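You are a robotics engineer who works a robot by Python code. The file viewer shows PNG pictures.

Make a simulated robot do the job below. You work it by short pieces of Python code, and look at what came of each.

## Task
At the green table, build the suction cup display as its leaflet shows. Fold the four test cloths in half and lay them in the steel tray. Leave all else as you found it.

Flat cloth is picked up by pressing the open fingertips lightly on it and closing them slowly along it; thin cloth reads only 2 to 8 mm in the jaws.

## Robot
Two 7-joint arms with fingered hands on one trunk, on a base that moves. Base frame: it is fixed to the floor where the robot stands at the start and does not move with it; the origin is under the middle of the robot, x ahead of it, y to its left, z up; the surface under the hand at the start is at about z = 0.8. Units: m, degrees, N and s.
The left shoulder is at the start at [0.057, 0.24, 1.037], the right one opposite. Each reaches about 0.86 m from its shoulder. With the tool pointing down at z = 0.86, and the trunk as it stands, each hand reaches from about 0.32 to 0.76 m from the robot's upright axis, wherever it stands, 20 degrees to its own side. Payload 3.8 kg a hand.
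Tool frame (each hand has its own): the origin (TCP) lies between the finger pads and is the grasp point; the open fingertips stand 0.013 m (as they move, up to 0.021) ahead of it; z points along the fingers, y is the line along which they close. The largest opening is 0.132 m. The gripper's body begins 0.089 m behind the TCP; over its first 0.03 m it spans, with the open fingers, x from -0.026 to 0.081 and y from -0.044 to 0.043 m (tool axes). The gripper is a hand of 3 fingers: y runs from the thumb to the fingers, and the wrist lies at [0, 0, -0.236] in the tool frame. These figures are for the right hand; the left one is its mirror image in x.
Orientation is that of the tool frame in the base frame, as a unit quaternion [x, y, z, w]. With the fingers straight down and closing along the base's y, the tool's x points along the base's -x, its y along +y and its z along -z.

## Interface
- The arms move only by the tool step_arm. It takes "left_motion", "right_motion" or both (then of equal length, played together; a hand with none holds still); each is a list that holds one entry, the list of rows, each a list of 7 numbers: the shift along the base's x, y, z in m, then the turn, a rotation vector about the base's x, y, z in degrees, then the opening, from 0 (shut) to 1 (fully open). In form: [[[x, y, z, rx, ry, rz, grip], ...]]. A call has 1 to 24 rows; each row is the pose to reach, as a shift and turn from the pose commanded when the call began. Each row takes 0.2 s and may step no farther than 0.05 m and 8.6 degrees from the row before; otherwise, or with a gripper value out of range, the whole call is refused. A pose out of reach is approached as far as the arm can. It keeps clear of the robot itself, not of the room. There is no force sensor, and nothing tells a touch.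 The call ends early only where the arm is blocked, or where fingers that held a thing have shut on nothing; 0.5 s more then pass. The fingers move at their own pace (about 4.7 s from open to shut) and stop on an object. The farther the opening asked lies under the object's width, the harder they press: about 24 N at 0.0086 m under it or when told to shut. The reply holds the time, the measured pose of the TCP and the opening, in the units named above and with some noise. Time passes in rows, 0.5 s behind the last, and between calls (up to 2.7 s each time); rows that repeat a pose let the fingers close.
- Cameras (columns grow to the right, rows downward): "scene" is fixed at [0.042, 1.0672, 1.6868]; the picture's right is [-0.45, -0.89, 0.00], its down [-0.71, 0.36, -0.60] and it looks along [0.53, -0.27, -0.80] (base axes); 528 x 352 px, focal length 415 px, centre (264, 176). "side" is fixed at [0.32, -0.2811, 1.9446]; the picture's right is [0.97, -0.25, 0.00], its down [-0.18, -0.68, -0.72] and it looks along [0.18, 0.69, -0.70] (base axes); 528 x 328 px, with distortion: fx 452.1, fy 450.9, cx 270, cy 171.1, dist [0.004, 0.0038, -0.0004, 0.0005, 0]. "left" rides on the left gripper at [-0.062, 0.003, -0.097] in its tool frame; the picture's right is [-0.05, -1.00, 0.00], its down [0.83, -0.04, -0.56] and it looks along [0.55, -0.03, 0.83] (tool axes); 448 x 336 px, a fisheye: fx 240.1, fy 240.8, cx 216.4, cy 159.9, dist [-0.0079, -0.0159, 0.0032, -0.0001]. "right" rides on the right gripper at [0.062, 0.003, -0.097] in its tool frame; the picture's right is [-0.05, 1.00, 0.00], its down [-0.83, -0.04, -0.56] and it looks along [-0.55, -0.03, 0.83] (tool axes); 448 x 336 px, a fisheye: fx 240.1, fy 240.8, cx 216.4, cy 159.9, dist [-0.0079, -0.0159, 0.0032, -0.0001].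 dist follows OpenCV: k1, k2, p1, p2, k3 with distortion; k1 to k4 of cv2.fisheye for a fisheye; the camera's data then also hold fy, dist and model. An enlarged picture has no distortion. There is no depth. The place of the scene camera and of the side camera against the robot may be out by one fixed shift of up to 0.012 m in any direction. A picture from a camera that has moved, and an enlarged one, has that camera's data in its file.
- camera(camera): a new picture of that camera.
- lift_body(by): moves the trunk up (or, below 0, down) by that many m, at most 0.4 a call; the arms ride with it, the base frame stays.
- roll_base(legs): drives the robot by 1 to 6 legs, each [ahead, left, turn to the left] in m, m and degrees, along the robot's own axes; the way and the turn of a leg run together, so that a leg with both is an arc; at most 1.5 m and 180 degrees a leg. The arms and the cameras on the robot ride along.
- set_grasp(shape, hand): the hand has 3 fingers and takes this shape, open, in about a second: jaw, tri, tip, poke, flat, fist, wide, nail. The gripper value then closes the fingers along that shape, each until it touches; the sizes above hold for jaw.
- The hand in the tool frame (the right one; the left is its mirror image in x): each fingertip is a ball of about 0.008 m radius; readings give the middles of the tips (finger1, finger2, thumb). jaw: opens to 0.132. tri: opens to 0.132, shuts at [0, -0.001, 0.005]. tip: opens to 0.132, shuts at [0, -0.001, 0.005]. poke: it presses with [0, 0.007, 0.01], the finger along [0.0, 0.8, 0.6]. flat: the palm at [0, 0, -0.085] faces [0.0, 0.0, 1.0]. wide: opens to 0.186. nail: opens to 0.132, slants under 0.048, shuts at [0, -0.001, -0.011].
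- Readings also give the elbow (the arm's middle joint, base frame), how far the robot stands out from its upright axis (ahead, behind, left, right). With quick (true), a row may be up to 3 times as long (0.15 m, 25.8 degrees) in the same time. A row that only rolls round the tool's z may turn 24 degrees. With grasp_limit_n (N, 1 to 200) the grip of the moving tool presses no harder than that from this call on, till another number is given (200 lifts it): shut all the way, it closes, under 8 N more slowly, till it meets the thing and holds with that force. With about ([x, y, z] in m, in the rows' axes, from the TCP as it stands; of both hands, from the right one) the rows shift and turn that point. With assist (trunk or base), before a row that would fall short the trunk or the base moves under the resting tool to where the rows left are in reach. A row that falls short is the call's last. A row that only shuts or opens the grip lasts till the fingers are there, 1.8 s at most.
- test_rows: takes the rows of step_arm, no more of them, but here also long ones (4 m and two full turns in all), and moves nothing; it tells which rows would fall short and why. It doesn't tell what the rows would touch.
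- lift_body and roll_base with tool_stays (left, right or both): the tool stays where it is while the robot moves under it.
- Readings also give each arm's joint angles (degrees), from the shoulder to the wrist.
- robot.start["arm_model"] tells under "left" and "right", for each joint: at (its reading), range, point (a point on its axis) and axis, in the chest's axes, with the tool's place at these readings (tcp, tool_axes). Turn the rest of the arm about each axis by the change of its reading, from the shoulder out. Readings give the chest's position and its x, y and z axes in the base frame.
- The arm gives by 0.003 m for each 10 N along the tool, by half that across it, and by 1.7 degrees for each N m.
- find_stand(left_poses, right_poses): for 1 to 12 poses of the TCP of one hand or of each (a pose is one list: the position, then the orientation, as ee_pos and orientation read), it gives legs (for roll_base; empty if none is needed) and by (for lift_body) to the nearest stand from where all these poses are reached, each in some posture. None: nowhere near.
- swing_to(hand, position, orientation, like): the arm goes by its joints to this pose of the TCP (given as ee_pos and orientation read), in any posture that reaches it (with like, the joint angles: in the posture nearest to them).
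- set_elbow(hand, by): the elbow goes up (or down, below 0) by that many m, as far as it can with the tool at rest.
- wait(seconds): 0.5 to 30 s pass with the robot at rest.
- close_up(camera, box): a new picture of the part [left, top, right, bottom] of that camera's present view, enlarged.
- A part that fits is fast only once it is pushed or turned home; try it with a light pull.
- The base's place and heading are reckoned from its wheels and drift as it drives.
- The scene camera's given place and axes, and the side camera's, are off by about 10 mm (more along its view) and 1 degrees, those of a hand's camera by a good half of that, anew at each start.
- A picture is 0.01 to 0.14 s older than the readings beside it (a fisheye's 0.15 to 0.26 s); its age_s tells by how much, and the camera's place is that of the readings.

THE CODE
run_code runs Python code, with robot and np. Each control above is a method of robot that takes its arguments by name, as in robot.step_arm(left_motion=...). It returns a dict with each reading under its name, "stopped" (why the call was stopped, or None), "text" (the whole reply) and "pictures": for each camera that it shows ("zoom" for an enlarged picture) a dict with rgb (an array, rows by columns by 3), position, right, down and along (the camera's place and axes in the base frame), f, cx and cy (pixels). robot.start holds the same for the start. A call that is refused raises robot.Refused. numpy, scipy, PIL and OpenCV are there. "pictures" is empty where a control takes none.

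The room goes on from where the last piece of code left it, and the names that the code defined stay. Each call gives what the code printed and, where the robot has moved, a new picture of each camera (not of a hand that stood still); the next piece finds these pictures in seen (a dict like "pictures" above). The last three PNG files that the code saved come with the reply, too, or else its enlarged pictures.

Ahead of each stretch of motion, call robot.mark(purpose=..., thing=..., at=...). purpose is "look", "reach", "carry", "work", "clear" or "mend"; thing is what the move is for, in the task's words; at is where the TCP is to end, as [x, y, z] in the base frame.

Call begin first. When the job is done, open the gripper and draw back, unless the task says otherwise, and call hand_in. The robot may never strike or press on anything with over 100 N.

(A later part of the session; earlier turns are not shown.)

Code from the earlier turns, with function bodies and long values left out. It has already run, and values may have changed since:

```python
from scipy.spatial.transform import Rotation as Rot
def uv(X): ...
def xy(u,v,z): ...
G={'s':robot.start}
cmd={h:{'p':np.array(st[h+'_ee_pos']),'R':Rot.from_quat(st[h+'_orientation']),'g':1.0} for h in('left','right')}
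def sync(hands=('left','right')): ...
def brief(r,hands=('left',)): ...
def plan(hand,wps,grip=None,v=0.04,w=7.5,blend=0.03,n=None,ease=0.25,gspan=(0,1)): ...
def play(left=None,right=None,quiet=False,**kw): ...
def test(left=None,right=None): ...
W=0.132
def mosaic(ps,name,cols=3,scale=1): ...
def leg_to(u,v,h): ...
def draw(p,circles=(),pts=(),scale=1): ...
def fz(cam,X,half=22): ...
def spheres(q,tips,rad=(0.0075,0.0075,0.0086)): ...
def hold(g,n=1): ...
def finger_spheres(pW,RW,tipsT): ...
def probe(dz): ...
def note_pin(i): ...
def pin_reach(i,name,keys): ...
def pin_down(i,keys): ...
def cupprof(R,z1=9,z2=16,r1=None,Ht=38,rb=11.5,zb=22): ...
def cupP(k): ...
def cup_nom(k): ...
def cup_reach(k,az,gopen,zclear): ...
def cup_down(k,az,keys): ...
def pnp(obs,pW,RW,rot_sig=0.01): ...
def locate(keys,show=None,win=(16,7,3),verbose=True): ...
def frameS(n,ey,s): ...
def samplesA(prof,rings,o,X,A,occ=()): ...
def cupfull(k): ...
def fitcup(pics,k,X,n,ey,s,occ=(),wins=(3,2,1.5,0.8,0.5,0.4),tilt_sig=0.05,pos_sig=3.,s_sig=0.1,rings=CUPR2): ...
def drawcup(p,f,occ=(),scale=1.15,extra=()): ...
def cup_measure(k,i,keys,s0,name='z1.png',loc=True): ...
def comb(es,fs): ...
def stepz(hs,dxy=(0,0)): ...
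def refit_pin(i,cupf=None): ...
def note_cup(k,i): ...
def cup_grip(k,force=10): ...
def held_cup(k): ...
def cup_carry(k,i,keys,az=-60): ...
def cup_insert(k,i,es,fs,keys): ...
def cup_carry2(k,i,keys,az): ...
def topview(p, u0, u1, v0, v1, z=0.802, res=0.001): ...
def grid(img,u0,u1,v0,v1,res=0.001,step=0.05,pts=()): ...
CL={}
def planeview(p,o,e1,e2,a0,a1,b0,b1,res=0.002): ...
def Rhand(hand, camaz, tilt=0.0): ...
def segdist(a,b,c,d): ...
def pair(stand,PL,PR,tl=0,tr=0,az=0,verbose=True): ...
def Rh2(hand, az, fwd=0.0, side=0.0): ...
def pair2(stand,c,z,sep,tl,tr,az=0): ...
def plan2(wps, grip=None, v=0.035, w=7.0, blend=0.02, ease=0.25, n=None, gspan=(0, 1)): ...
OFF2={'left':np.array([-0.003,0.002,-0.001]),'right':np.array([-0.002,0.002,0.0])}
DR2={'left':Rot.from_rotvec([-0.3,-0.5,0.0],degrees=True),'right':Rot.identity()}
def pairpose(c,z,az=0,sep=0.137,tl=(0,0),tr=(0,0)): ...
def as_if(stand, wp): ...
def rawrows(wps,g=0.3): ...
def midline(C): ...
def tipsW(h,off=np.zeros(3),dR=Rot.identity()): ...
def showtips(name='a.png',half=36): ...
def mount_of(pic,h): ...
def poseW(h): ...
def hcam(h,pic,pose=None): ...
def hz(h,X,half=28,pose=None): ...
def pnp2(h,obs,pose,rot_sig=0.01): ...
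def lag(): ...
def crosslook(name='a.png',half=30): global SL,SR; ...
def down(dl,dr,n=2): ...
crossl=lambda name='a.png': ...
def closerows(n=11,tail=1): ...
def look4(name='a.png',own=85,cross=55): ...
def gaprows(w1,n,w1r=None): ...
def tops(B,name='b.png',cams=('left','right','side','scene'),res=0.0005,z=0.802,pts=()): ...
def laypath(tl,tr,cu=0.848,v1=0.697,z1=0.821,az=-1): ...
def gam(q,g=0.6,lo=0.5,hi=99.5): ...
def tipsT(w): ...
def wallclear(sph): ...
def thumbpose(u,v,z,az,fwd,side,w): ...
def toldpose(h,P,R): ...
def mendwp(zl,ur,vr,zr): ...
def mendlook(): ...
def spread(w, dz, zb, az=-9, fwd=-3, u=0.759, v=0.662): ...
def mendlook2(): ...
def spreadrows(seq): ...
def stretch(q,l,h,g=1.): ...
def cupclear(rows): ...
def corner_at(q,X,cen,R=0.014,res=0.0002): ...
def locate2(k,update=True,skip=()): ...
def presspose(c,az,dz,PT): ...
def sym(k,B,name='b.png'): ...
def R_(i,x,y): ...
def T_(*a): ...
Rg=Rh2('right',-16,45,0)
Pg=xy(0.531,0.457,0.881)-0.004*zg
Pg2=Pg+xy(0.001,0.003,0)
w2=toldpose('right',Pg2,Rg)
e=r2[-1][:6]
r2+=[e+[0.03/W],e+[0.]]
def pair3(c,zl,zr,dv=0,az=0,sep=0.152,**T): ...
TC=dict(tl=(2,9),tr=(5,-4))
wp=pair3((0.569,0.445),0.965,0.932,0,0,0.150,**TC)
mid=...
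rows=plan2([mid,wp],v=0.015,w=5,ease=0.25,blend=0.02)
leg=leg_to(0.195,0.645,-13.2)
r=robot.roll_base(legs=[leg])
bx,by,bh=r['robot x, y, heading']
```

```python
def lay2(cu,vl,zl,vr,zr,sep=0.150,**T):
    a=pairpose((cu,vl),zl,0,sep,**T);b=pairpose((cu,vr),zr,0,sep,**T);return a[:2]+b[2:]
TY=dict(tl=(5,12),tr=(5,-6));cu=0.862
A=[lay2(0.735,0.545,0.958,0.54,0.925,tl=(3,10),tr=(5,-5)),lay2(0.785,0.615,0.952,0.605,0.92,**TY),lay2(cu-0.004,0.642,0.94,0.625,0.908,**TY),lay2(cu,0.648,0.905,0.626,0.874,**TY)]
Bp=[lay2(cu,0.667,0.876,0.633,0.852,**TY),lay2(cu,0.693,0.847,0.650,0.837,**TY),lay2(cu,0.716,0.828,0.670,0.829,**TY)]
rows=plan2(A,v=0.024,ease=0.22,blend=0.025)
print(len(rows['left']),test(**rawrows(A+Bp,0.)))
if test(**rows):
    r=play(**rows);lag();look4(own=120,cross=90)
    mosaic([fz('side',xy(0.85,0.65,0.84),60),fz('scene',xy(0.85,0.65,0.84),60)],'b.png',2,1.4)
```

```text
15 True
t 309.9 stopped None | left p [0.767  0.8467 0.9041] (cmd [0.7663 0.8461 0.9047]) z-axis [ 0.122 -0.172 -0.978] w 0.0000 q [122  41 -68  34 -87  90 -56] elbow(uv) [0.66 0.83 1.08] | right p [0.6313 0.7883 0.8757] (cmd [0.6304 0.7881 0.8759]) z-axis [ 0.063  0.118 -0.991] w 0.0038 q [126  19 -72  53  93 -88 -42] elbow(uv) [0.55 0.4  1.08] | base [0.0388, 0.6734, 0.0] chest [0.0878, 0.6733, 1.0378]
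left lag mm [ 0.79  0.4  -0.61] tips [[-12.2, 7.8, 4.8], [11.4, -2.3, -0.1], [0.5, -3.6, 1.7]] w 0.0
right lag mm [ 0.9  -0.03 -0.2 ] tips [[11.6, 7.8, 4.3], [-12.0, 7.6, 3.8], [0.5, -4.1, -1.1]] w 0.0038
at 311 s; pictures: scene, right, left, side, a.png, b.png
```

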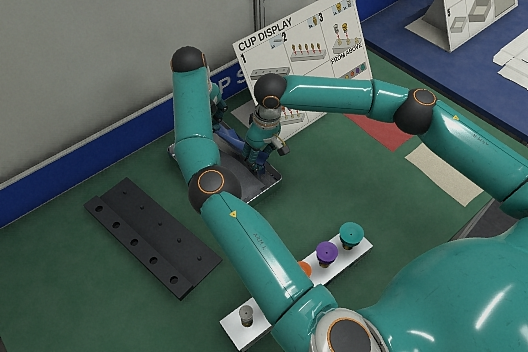

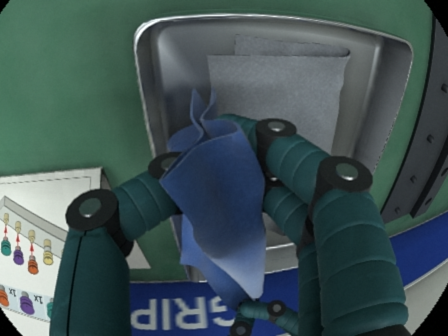

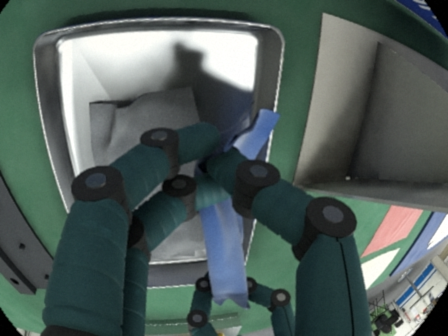

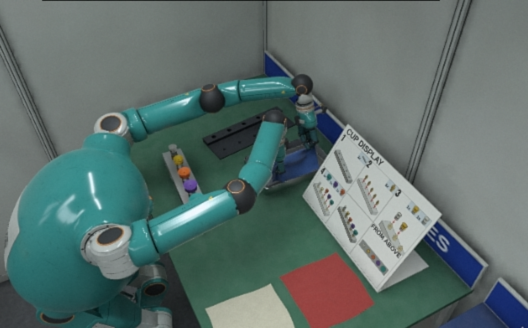

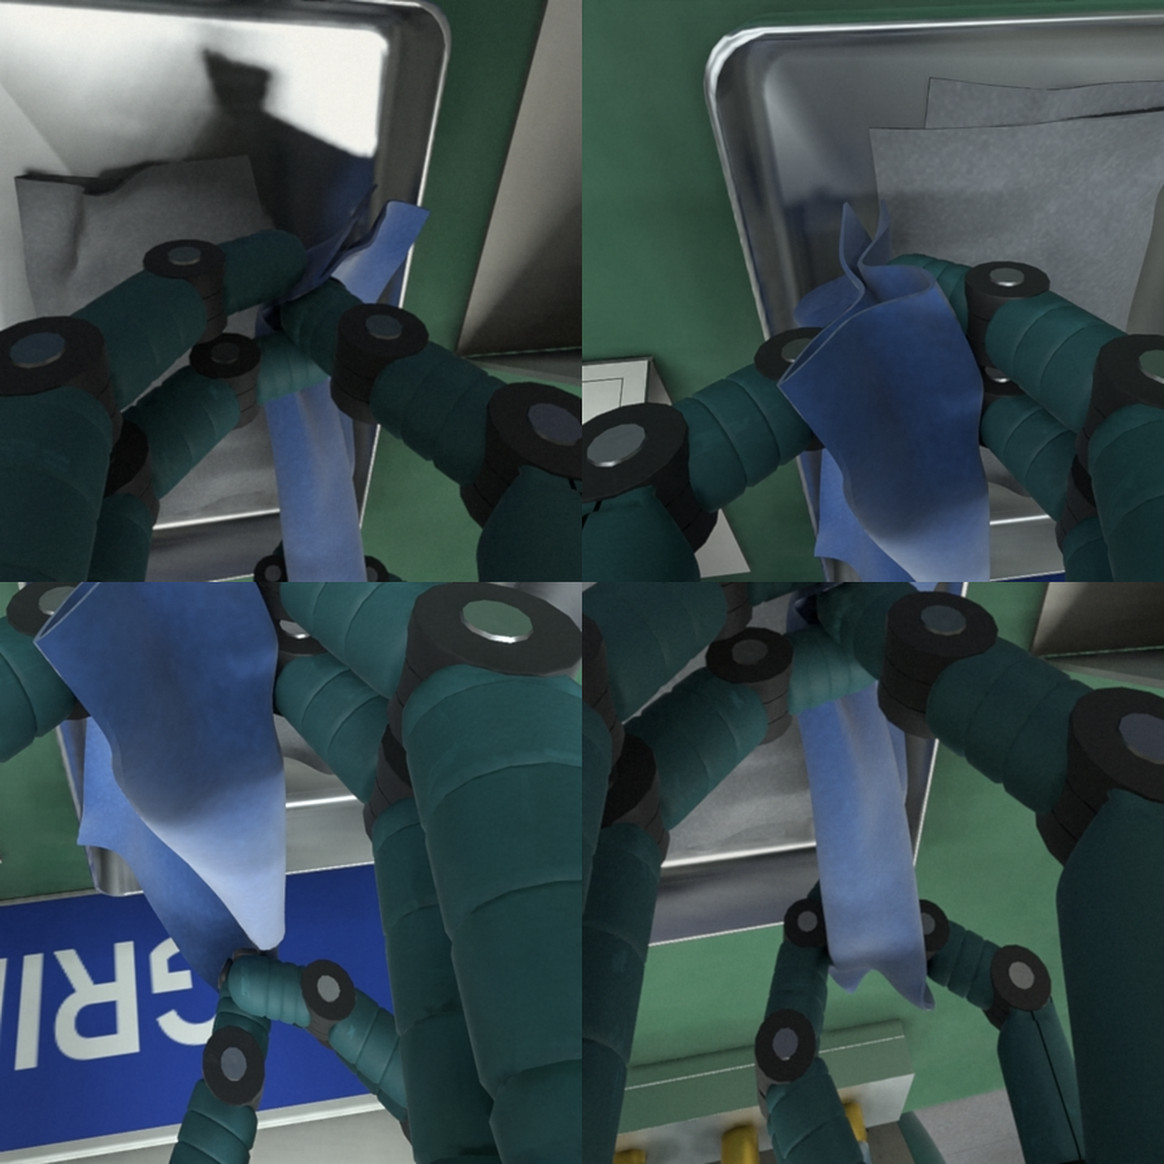

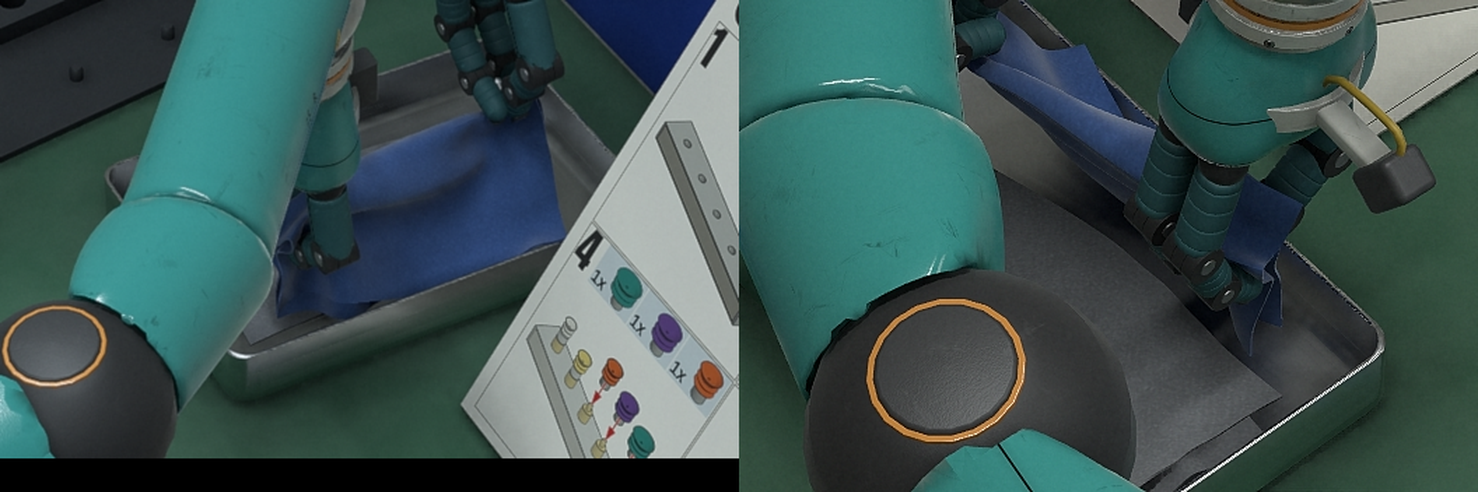

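```python
cu=0.858
Bp=[lay2(cu+0.002,0.667,0.876,0.632,0.851,**TY),lay2(cu,0.693,0.847,0.650,0.836,**TY),lay2(cu,0.717,0.829,0.672,0.828,**TY)]
rows=plan2(Bp,v=0.014,ease=0.2,blend=0.01)
print(len(rows['left']))
if test(**rows):
    r=play(**rows);lag();look4(own=130,cross=90)
    mosaic([fz('side',xy(0.85,0.67,0.82),55),fz('scene',xy(0.85,0.67,0.82),55)],'b.png',2,1.4)
```

```text
10
t 316.8 stopped None | left p [0.7477 0.9128 0.8285] (cmd [0.7466 0.9124 0.8287]) z-axis [ 0.122 -0.174 -0.977] w 0.0000 q [110  53 -67  51 -86  83 -55] elbow(uv) [0.66 0.91 1.04] | right p [0.6164 0.8318 0.8292] (cmd [0.6159 0.832  0.8299]) z-axis [ 0.065  0.116 -0.991] w 0.0038 q [125  11 -75  47  92 -84 -41] elbow(uv) [0.55 0.44 1.06] | base [0.0388, 0.6734, 0.0] chest [0.0881, 0.6732, 1.0356]
left lag mm [ 1.21  0.17 -0.21] tips [[-12.2, 7.8, 4.8], [11.4, -2.3, -0.1], [0.3, -2.2, 1.8]] w 0.0
right lag mm [ 0.41 -0.27 -0.7 ] tips [[11.6, 7.8, 4.3], [-12.0, 7.6, 3.8], [-0.2, -2.7, 0.0]] w 0.0038
at 317 s; pictures: scene, right, left, side, a.png, b.png
```

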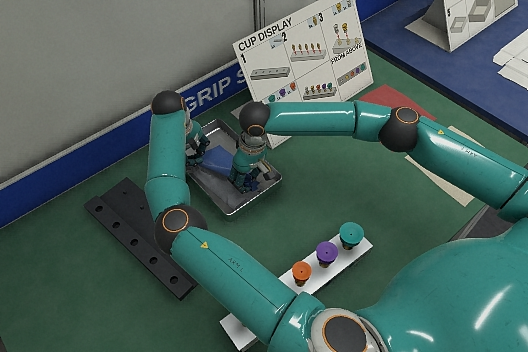

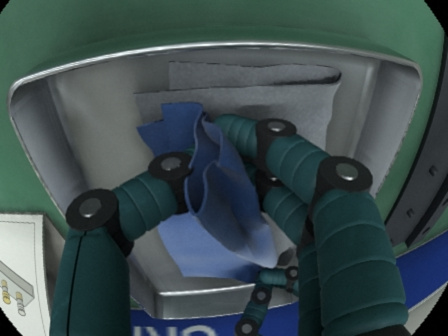

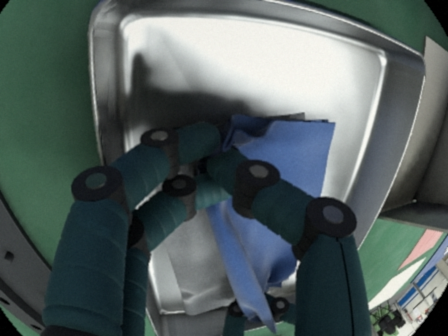

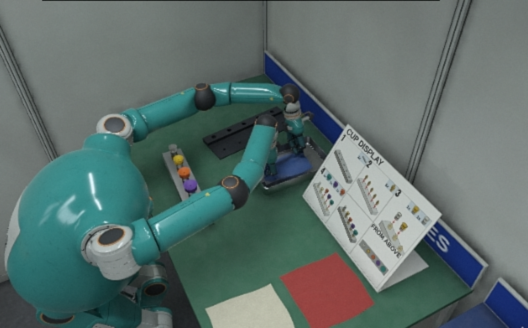

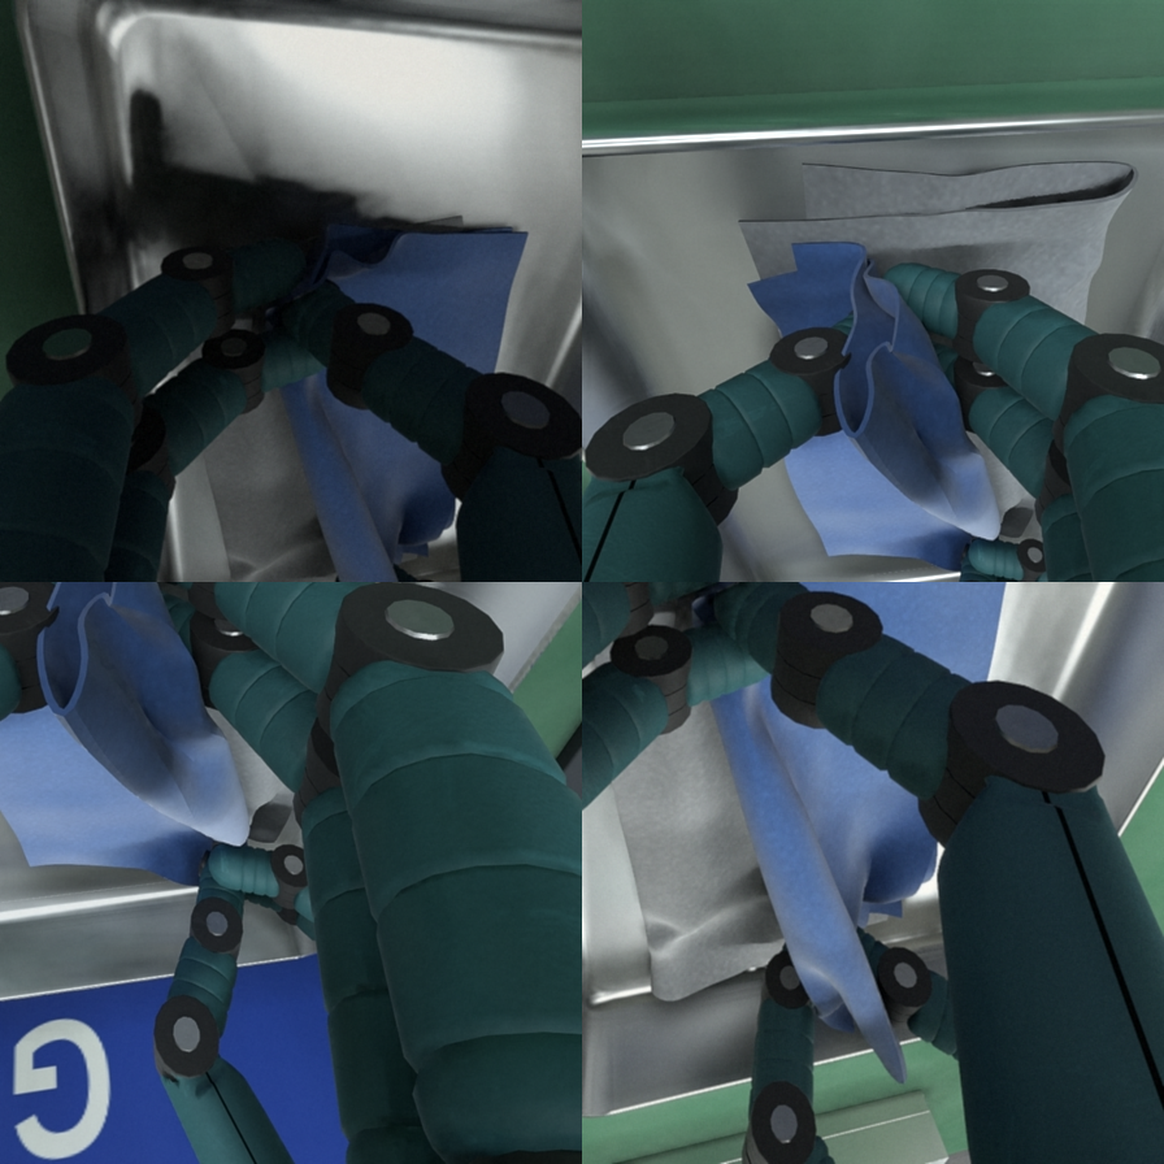

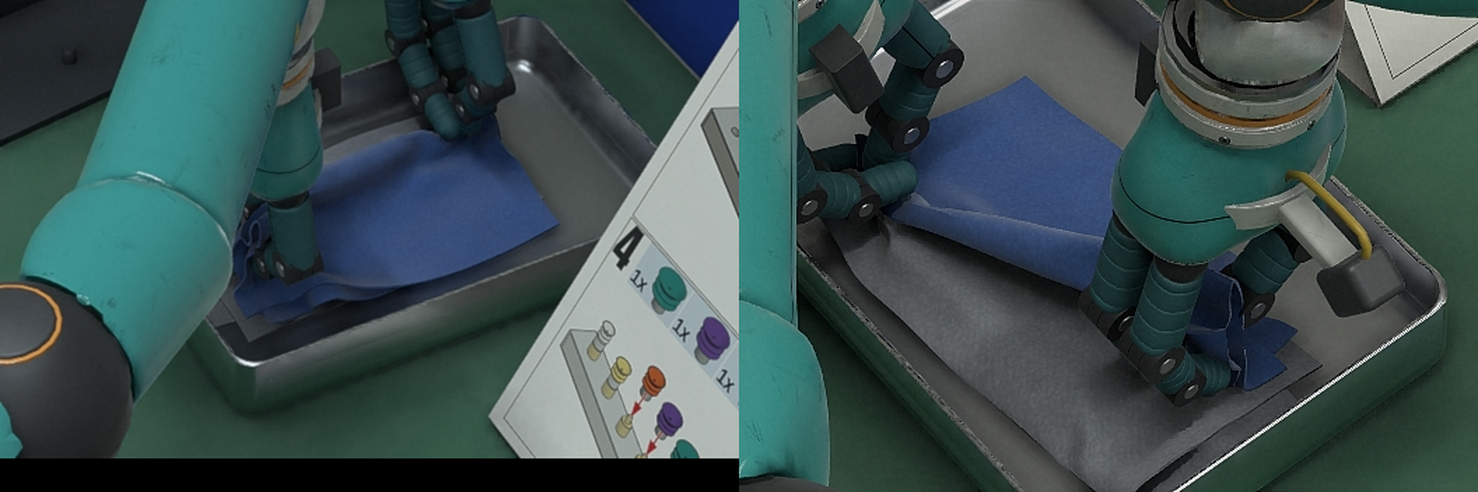

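```python
def one(h,u,v,z,fwd,side,az=0):
    R=Rh2(h,az,fwd,side);return toldpose(h,xy(u,v,z)-R.apply([0,-0.001,0]),R)
def rowsof(h,seq):
    out=[]
    for u,v,z,f,s,w in seq:
        p,R=one(h,u,v,z,f,s);out.append([float(x) for x in np.r_[p-cmd[h]['p'],(R*cmd[h]['R'].inv()).as_rotvec(degrees=True),w/W]])
    return out
def wallrows(h,rows):
    return [round(float(1000*wallclear(finger_spheres(cmd[h]['p']+x[:3]+OFF2[h],DR2[h]*Rot.from_rotvec(x[3:6],degrees=True)*cmd[h]['R'],tipsT(x[6]*W))[:27])),1) for x in rows]
ur=cu-0.075
seq=[(ur,0.672,0.828,5,-6,0.004),(ur,0.674,0.8285,5,-6.5,0.009),(ur,0.677,0.829,5.5,-7,0.0145),(ur,0.680,0.830,6,-8,0.020),(ur,0.684,0.831,6.5,-9,0.0255),(ur,0.690,0.833,7,-10,0.031),(ur,0.699,0.836,7.5,-11,0.036),(ur,0.710,0.841,8,-12,0.036),(ur,0.721,0.847,8.5,-13,0.036),(ur,0.731,0.855,9,-14,0.036),(ur,0.736,0.863,9,-14,0.036)]
rows=rowsof('right',seq);print(wallrows('right',rows))
ok=test(right=rows)
if ok and min(wallrows('right',rows))>3:
    robot.mark(purpose='clear',thing='folded blue test cloth in the steel tray',at=[float(x) for x in cmd['right']['p']+rows[-1][:3]])
    r=play(right=rows);lag();look4(own=130,cross=90)
    mosaic([fz('side',xy(0.85,0.67,0.82),55),fz('scene',xy(0.85,0.67,0.82),55)],'b.png',2,1.4)
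```

```text
[22.5, 22.6, 22.5, 22.7, 22.9, 23.6, 18.2, 13.9, 9.1, 8.2, 15.0]
t 319.6 stopped None | right p [0.6013 0.8942 0.8647] (cmd [0.6012 0.8942 0.865 ]) z-axis [ 0.095  0.266 -0.959] w 0.0345 q [128   8 -72  46  92 -78 -38] elbow(uv) [0.55 0.46 1.07] | base [0.0388, 0.6734, 0.0] chest [0.0879, 0.6732, 1.0359]
left lag mm [ 1.24  0.27 -0.21] tips [[-12.2, 7.8, 4.8], [11.4, -2.3, -0.1], [0.3, -2.2, 1.8]] w 0.0
right lag mm [ 0.08 -0.04 -0.34] tips [[12.3, 25.9, 6.0], [-11.9, 25.3, 4.8], [0.7, -26.9, 4.3]] w 0.0345
at 320 s; pictures: scene, right, side, a.png, b.png
```

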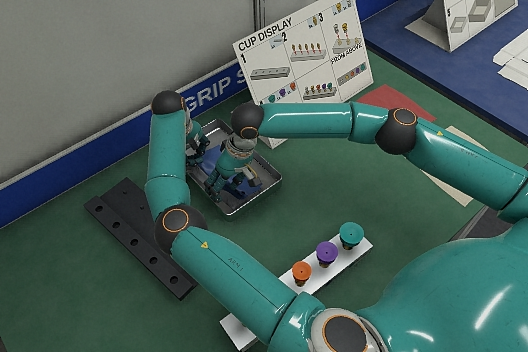

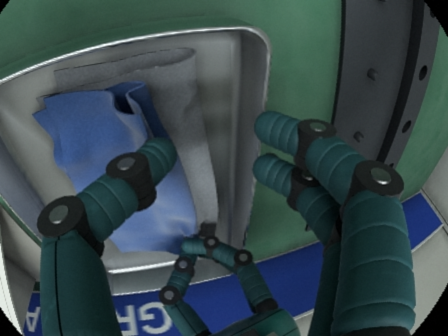

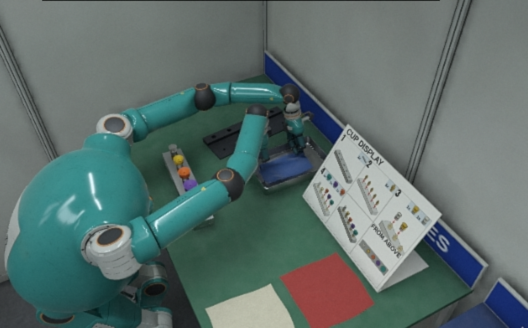

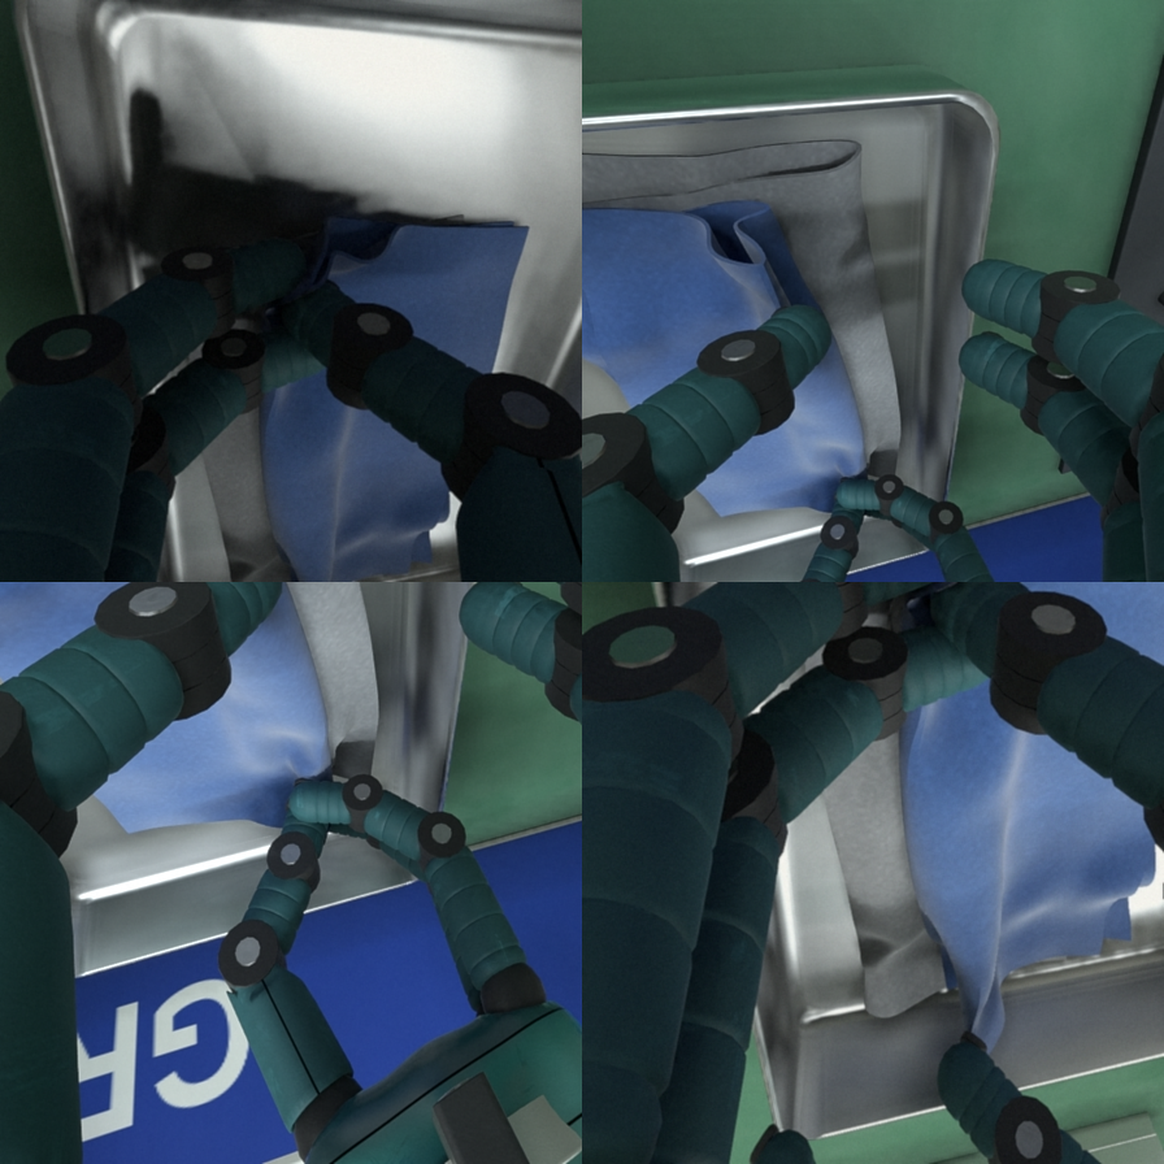

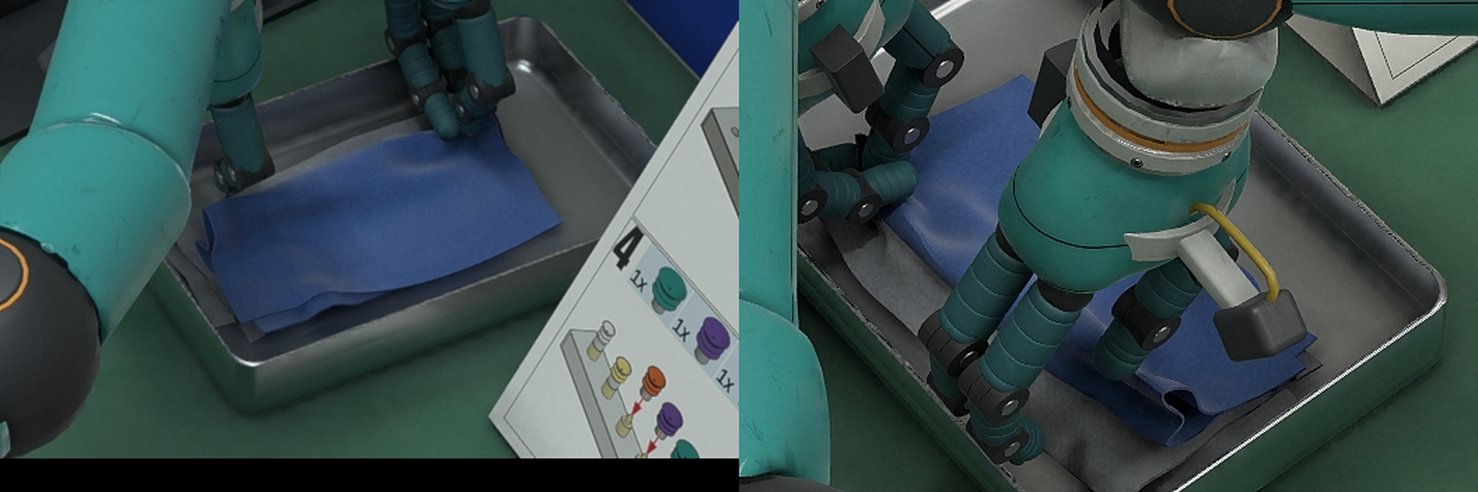

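```python
print(G['s']['t'], cmd['left']['g'], cmd['right']['g']*W)
X=xy(0.785,0.685,0.82)
QQ=[fz('side',X,24),fz('scene',X,28),hz('right',X,70),hz('left',X,50)]
mosaic([gam(q,0.75) for q in QQ],'a.png',2,1.5)
tops((0.71,1.03,0.54,0.82),z=0.812,cams=('right','side','scene','left'))
```

```text
319.6 0.0 0.036
at 320 s; pictures: a.png, b.png
```

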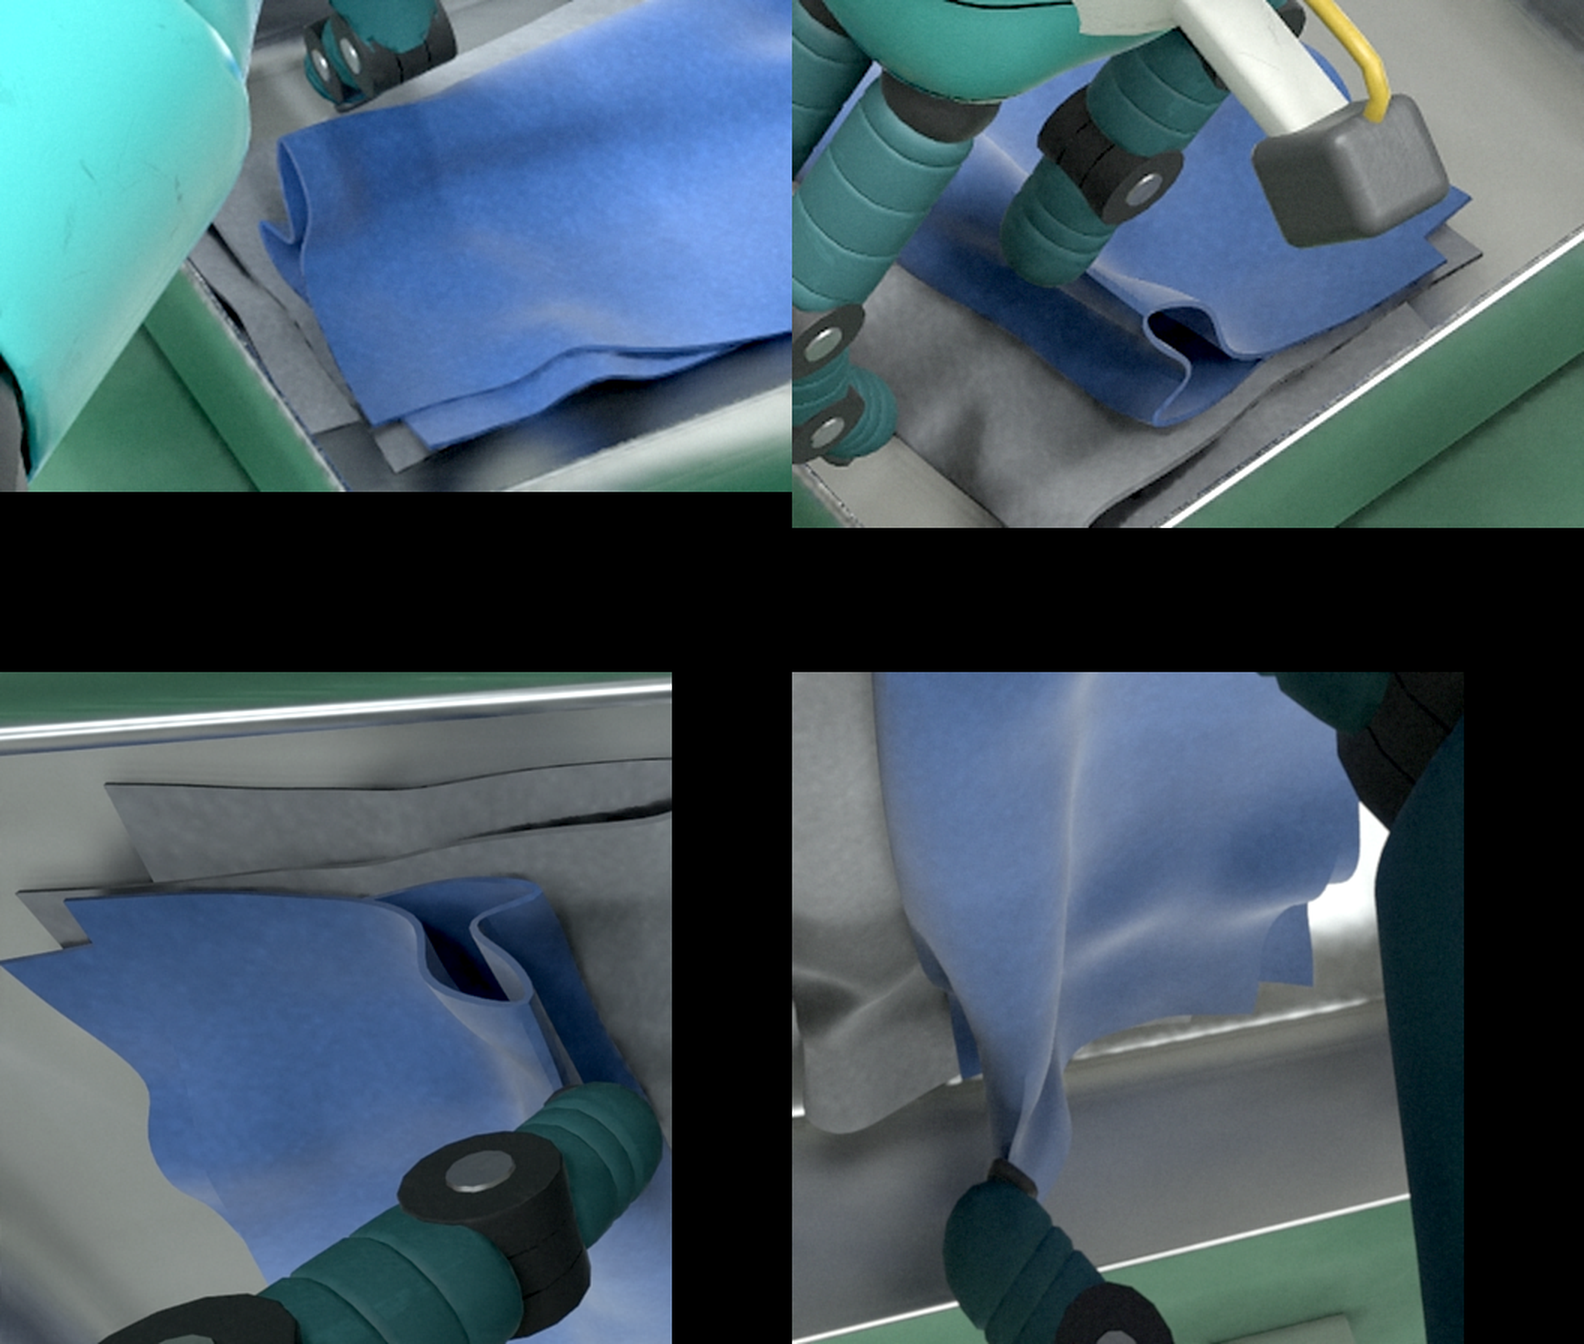

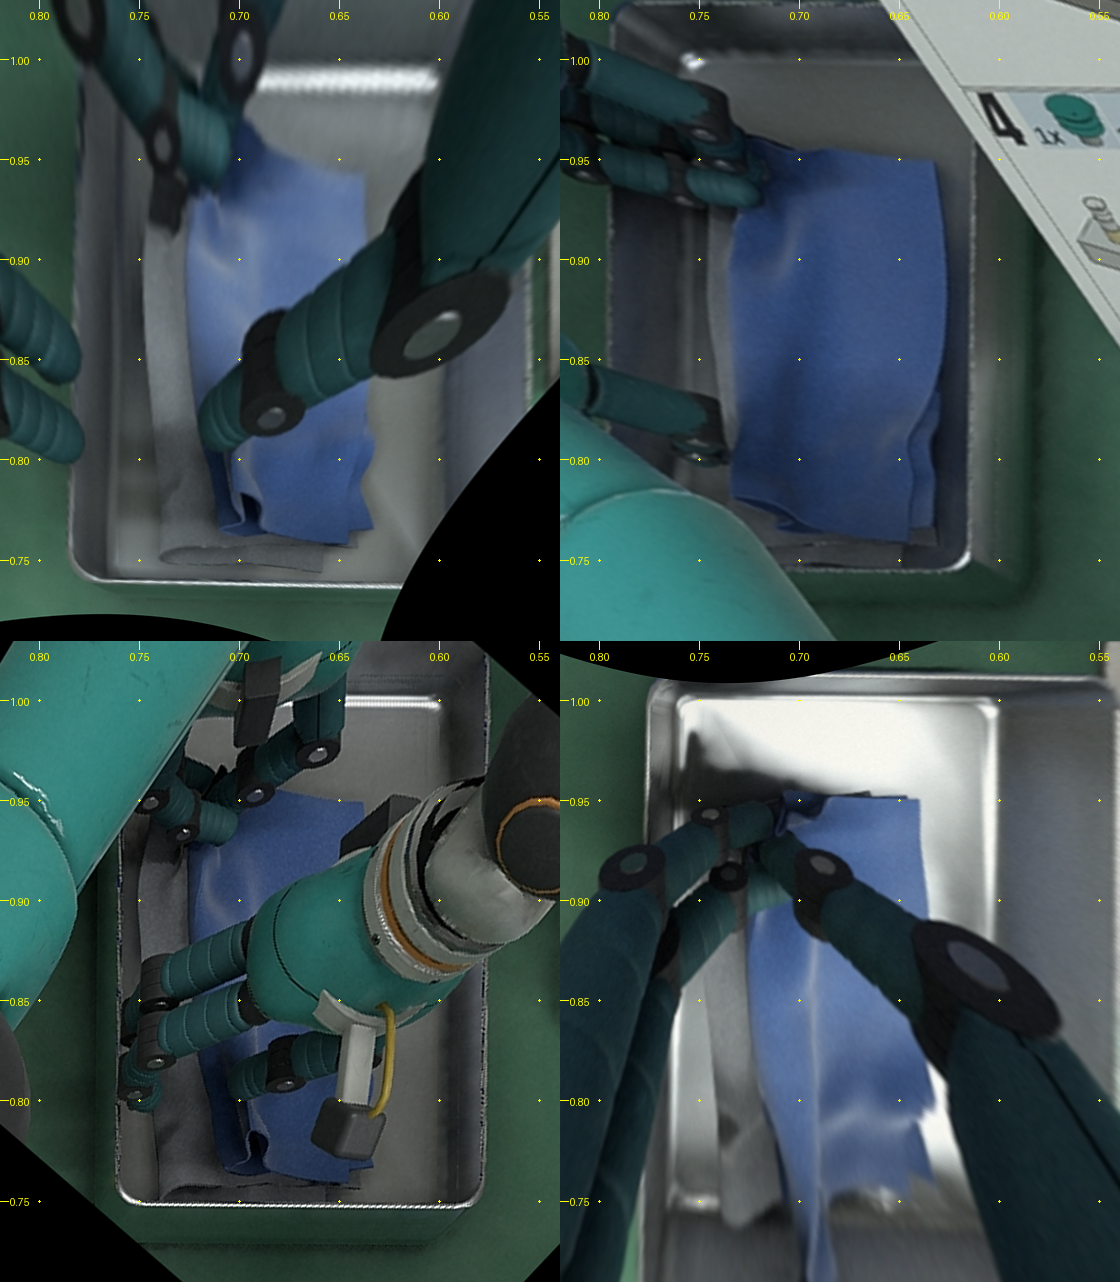

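```python
print('lobe +v top',T_((0,281,148),(1,1146,320),(2,528,993)))
print('lobe -v top',T_((0,308,205),(1,1208,312),(2,425,968)))
print('valley',T_((0,292,243),(1,1189,374),(2,474,925)))
print('bottom fold',T_((0,261,226),(1,1155,424),(2,541,888)))
print('top foot',T_((0,303,265),(1,1232,355),(2,412,918)))
print('bottom corner',T_((0,374,425),(1,1446,262),(2,66,902)),'top corner',T_((0,430,447),(1,1470,199),(2,0,962)))
print('ridge further',T_((0,400,103),(1,1085,272)),T_((0,500,62),(1,1010,205)))
T=tipsW('right',OFF2['right'],DR2['right']);print([uv(t).round(4) for t in T])
mosaic([draw(gam(q,0.75),spheres(q,T)) for q in QQ],'a.png',2,1.2)
```

```text
lobe +v top (array([0.7686, 0.7065, 0.8395]), array([0.5, 1. , 1. ]))
lobe -v top (array([0.7674, 0.6937, 0.8323]), array([1. , 0.2, 1.2]))
valley (array([0.7673, 0.6991, 0.8176]), array([0.5, 0.5, 0.5]))
bottom fold (array([0.7645, 0.7097, 0.8148]), array([0.3, 0.8, 1. ]))
top foot (array([0.7652, 0.691 , 0.8182]), array([0.3, 0.4, 0.6]))
bottom corner (array([0.759 , 0.6461, 0.812 ]), array([0.4, 0.3, 0.7])) top corner (array([0.7661, 0.6339, 0.8129]), array([0.4, 0.6, 0.9]))
ridge further (array([0.7923, 0.7057, 0.8372]), array([5.8, 5.8])) (array([0.8155, 0.7063, 0.8367]), array([8., 8.]))
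[array([0.7714, 0.7638, 0.8614]), array([0.7952, 0.7624, 0.8661]), array([0.7834, 0.7118, 0.8523])]
at 320 s; pictures: a.png
```

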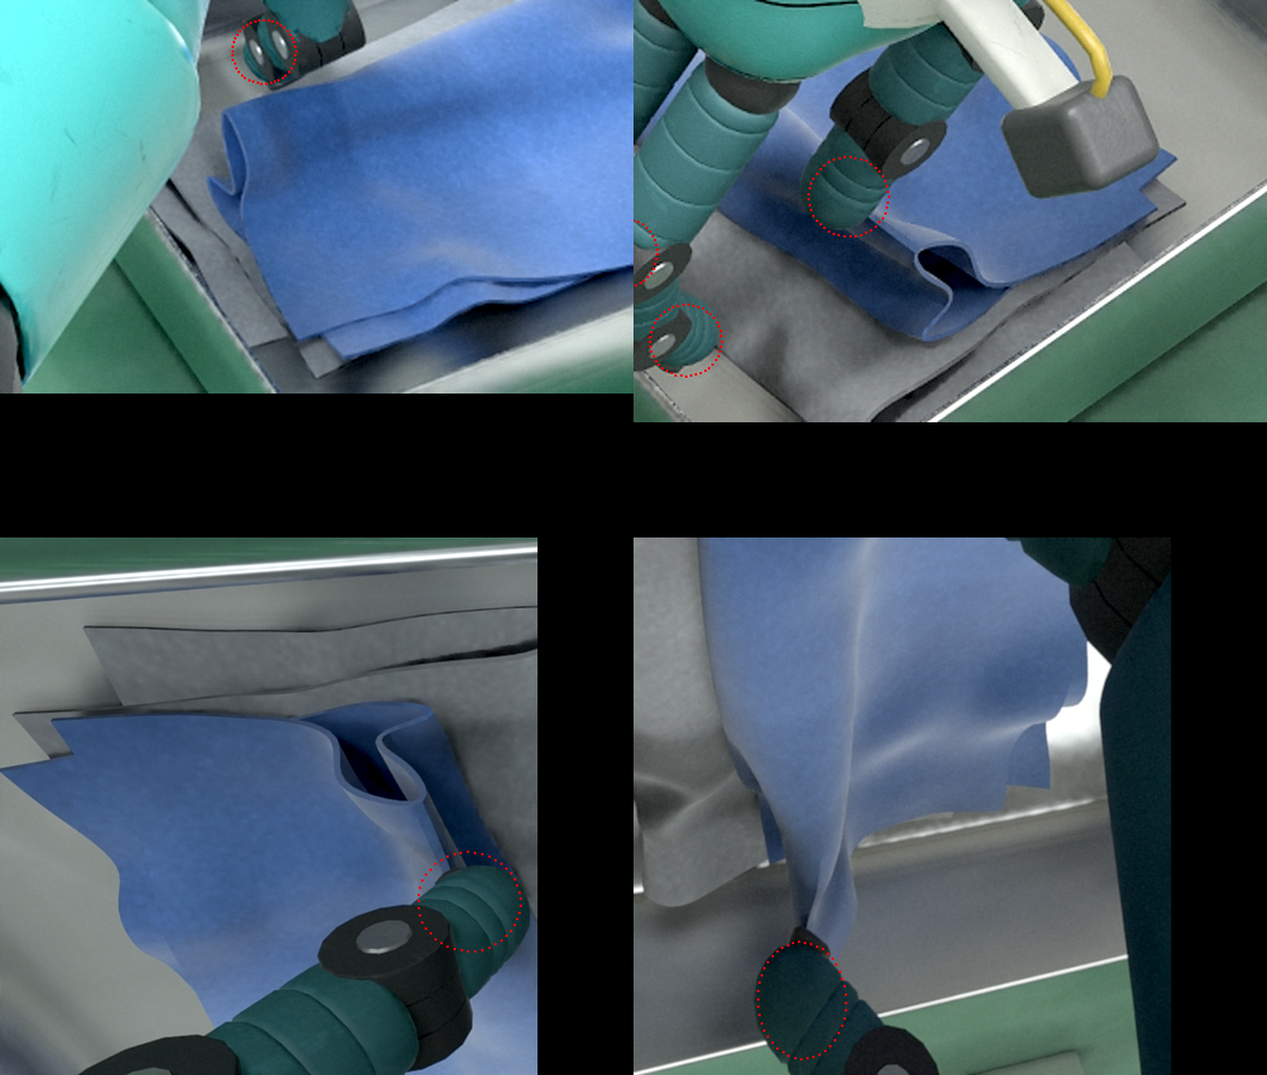

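```python
B=(0.59,0.85,0.06,0.32)
qd=fz('side',xy(0.7165,0.189,0.802),75);qs=fz('scene',xy(0.7165,0.189,0.802),60)
ims=[grid(topview(q,*B,res=0.0004),*B,res=0.0004,step=0.02,pts=[tuple(x) for x in CL['red']]) for q in(qd,qs)]
mosaic(ims,'b.png',2,1)
cr,azr,_=midline(CL['red']);print(cr,azr)
SEP=0.152
for stn in[(0.18,0.41,-32),(0.18,0.43,-34),(0.185,0.40,-28)]:
    print(stn,[pair2(stn,cr+[0,dv],z,SEP,tl,tr,azr) for dv,z,tl,tr in((0,0.81,(0,0),(0,0)),(-0.04,0.81,(0,0),(0,0)),(-0.02,0.94,(2,8),(4,-4)))])
```

```text
[0.7165 0.1889] -1.323334979261835
(0.18, 0.41, -32) [(67, np.float64(0.0), 83, np.float64(0.0), np.float64(0.148)), (55, np.float64(0.0), 84, np.float64(0.0), np.float64(0.145)), (66, np.float64(0.0), 83, np.float64(0.0), np.float64(0.167))]
(0.18, 0.43, -34) [(65, np.float64(0.0), 81, np.float64(0.0), np.float64(0.148)), (52, np.float64(0.0), 81, np.float64(0.0), np.float64(0.145)), (64, np.float64(0.0), 80, np.float64(0.0), np.float64(0.167))]
(0.185, 0.4, -28) [(64, np.float64(0.0), 90, np.float64(0.0), np.float64(0.146)), (52, np.float64(0.0), 90, np.float64(0.0), np.float64(0.143)), (64, np.float64(0.0), 90, np.float64(0.0), np.float64(0.167))]
at 320 s; pictures: b.png
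```

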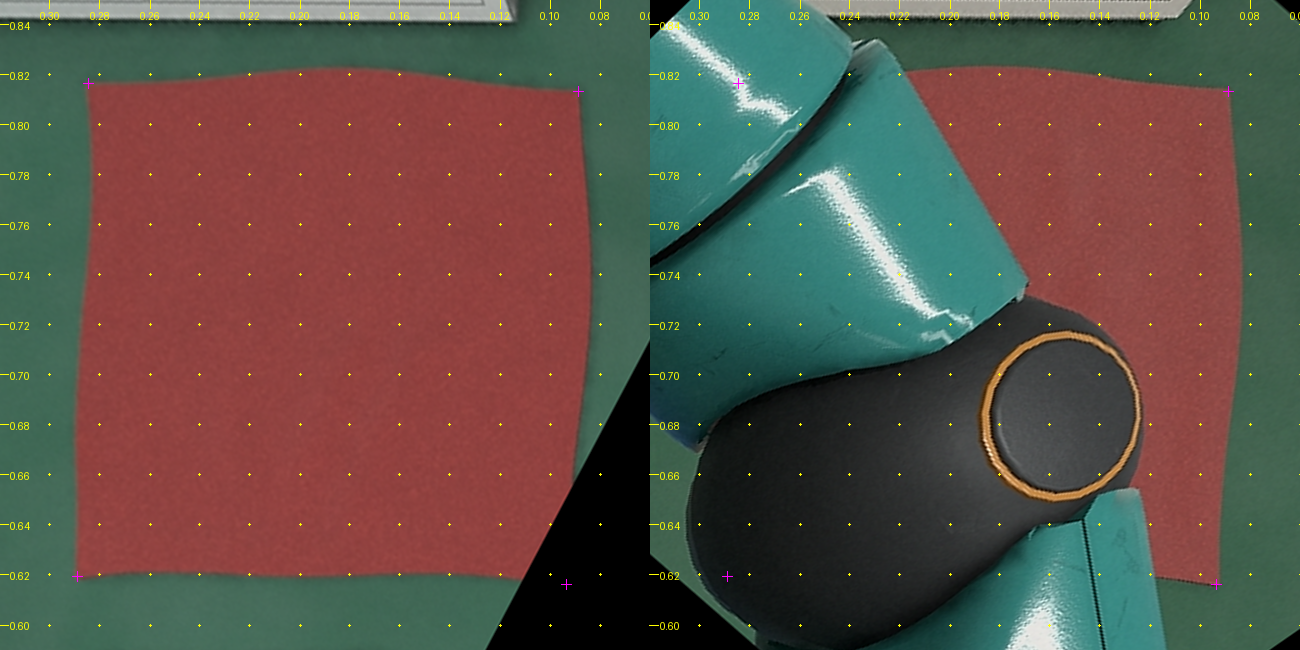

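```python
c=np.array([0.7215,0.188]);az=-1.9;SEP=0.148;G0=0.052/W
STR=(0.18,0.42,-32)
ride=as_if(STR,pairpose(c+[-0.02,0],0.925,az,SEP,tl=(2,6),tr=(3,-3)))
print([uv(ride[i]).round(3) for i in(0,2)])
ul=cu+0.075
preL=rowsof('left',[(ul,0.717,0.829,5,12,0.004),(ul,0.7165,0.830,5,12,0.009),(ul,0.716,0.833,5,12,0.013),(ul,0.716,0.841,5,12,0.013)])
w1=one('left',ul-0.002,0.714,0.875,5,12)+one('right',0.775,0.715,0.895,9,-13)
w2=one('left',ul-0.03,0.685,0.92,4,11,4)+one('right',0.745,0.66,0.922,7,-9,4)
sv={h:dict(cmd[h]) for h in cmd}
# plan the rest from the end of the release rows
e=preL[-1];cmd['left']['p']=sv['left']['p']+e[:3];cmd['left']['g']=e[6]
rest=plan2([w1,w2,ride],grip=G0,v=0.024,ease=0.2,blend=0.02,gspan=(0.2,1))
for h in cmd: cmd[h].update(sv[h])
rows={'left':preL+[[x[0]+e[0],x[1]+e[1],x[2]+e[2]]+x[3:] for x in rest['left']],'right':hold(cmd['right']['g'],4)+rest['right']}
print(len(rows['left']),wallrows('left',rows['left']),wallrows('right',rows['right']))
ok=test(**rows)
if ok and min(wallrows('left',rows['left']))>2:
    robot.mark(purpose='clear',thing='folded blue test cloth in the steel tray',at=[float(x) for x in ride[0]])
    r=play(**rows);lag();tops((0.71,1.03,0.54,0.82),z=0.812)
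```

```text
[array([0.835, 0.616, 0.925]), array([0.699, 0.571, 0.927])]
15 [-0.1, -0.5, -0.3, 4.9, 7.3, 17.8, 35.6, 53.2, 70.4, 84.1, 86.5, 79.9, 76.5, 76.3, 76.7] [15.0, 15.0, 15.0, 15.0, 19.6, 34.1, 51.8, 56.0, 61.7, 65.9, 67.3, 68.8, 72.9, 75.6, 74.8]
at 320 s; pictures: scene, side
```

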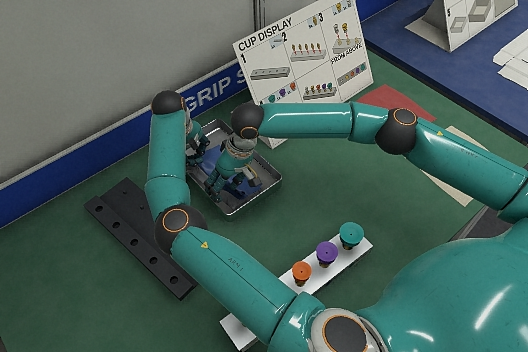

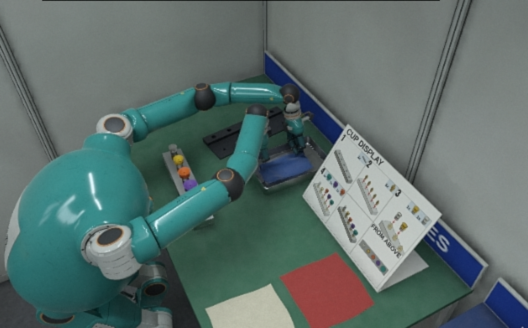

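```python
preL=rowsof('left',[(ul,0.7145,0.831,5,8,0.004),(ul,0.713,0.833,5,6,0.009),(ul,0.7125,0.836,5,5,0.013),(ul,0.7125,0.844,5,5,0.013)])
w1=one('left',ul-0.002,0.711,0.877,5,6)+one('right',0.775,0.715,0.895,9,-13)
w2=one('left',ul-0.03,0.685,0.92,4,7,4)+one('right',0.745,0.66,0.922,7,-9,4)
sv={h:dict(cmd[h]) for h in cmd}
def append_rows(pre,wps,**kw):
    # rows that go on from the end of the rows 'pre'
    sv={h:dict(cmd[h]) for h in cmd}
    for h in pre:
        e=pre[h][-1];cmd[h]['p']=sv[h]['p']+e[:3];cmd[h]['R']=Rot.from_rotvec(e[3:6],degrees=True)*sv[h]['R'];cmd[h]['g']=e[6]
    rest=plan2(wps,**kw)
    for h in cmd: cmd[h].update(sv[h])
    out={}
    for h in pre:
        e=pre[h][-1];Re=Rot.from_rotvec(e[3:6],degrees=True)
        out[h]=pre[h]+[[float(y) for y in np.r_[np.array(x[:3])+e[:3],(Rot.from_rotvec(x[3:6],degrees=True)*Re).as_rotvec(degrees=True),x[6]]] for x in rest[h]]
    return out
rows=append_rows({'left':preL,'right':hold(cmd['right']['g'],4)},[w1,w2,ride],grip=G0,v=0.024,ease=0.2,blend=0.02,gspan=(0.2,1))
print(len(rows['left']),wallrows('left',rows['left']),wallrows('right',rows['right']))
ok=test(**rows)
if ok and min(wallrows('left',rows['left']))>3.5:
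    robot.mark(purpose='clear',thing='folded blue test cloth in the steel tray',at=[float(x) for x in ride[0]])
    r=play(**rows);lag();tops((0.71,1.03,0.54,0.82),z=0.812)
```

```text
15 [6.2, 7.5, 8.8, 12.0, 14.8, 25.2, 41.9, 58.1, 74.0, 86.7, 85.5, 79.1, 76.1, 76.2, 76.7] [15.0, 15.0, 15.0, 15.0, 19.6, 34.1, 51.8, 56.0, 61.7, 65.9, 67.3, 68.8, 72.9, 75.6, 74.8]
t 323.2 stopped None | left p [0.6722 0.7913 0.9243] (cmd [0.6714 0.7912 0.9248]) z-axis [ 0.074 -0.069 -0.995] w 0.0510 q [122  50 -69  70 -85  96 -12] elbow(uv) [0.66 0.88 1.1 ] | right p [0.5496 0.7166 0.9266] (cmd [0.5488 0.7166 0.9268]) z-axis [ 0.022  0.066 -0.998] w 0.0508 q [128  37 -71  84 100 -94 -43] elbow(uv) [0.54 0.31 1.11] | base [0.0388, 0.6735, 0.0] chest [0.0879, 0.6735, 1.0366]
left lag mm [ 0.8  -0.12 -0.51] tips [[-12.0, 33.0, 5.6], [12.2, 32.6, 4.9], [0.2, -34.9, 3.6]] w 0.051
right lag mm [ 0.79 -0.21 -0.25] tips [[12.0, 34.0, 5.5], [-12.3, 33.8, 4.1], [-0.3, -35.4, 3.9]] w 0.0508
at 323 s; pictures: scene, right, left, side, b.png
```

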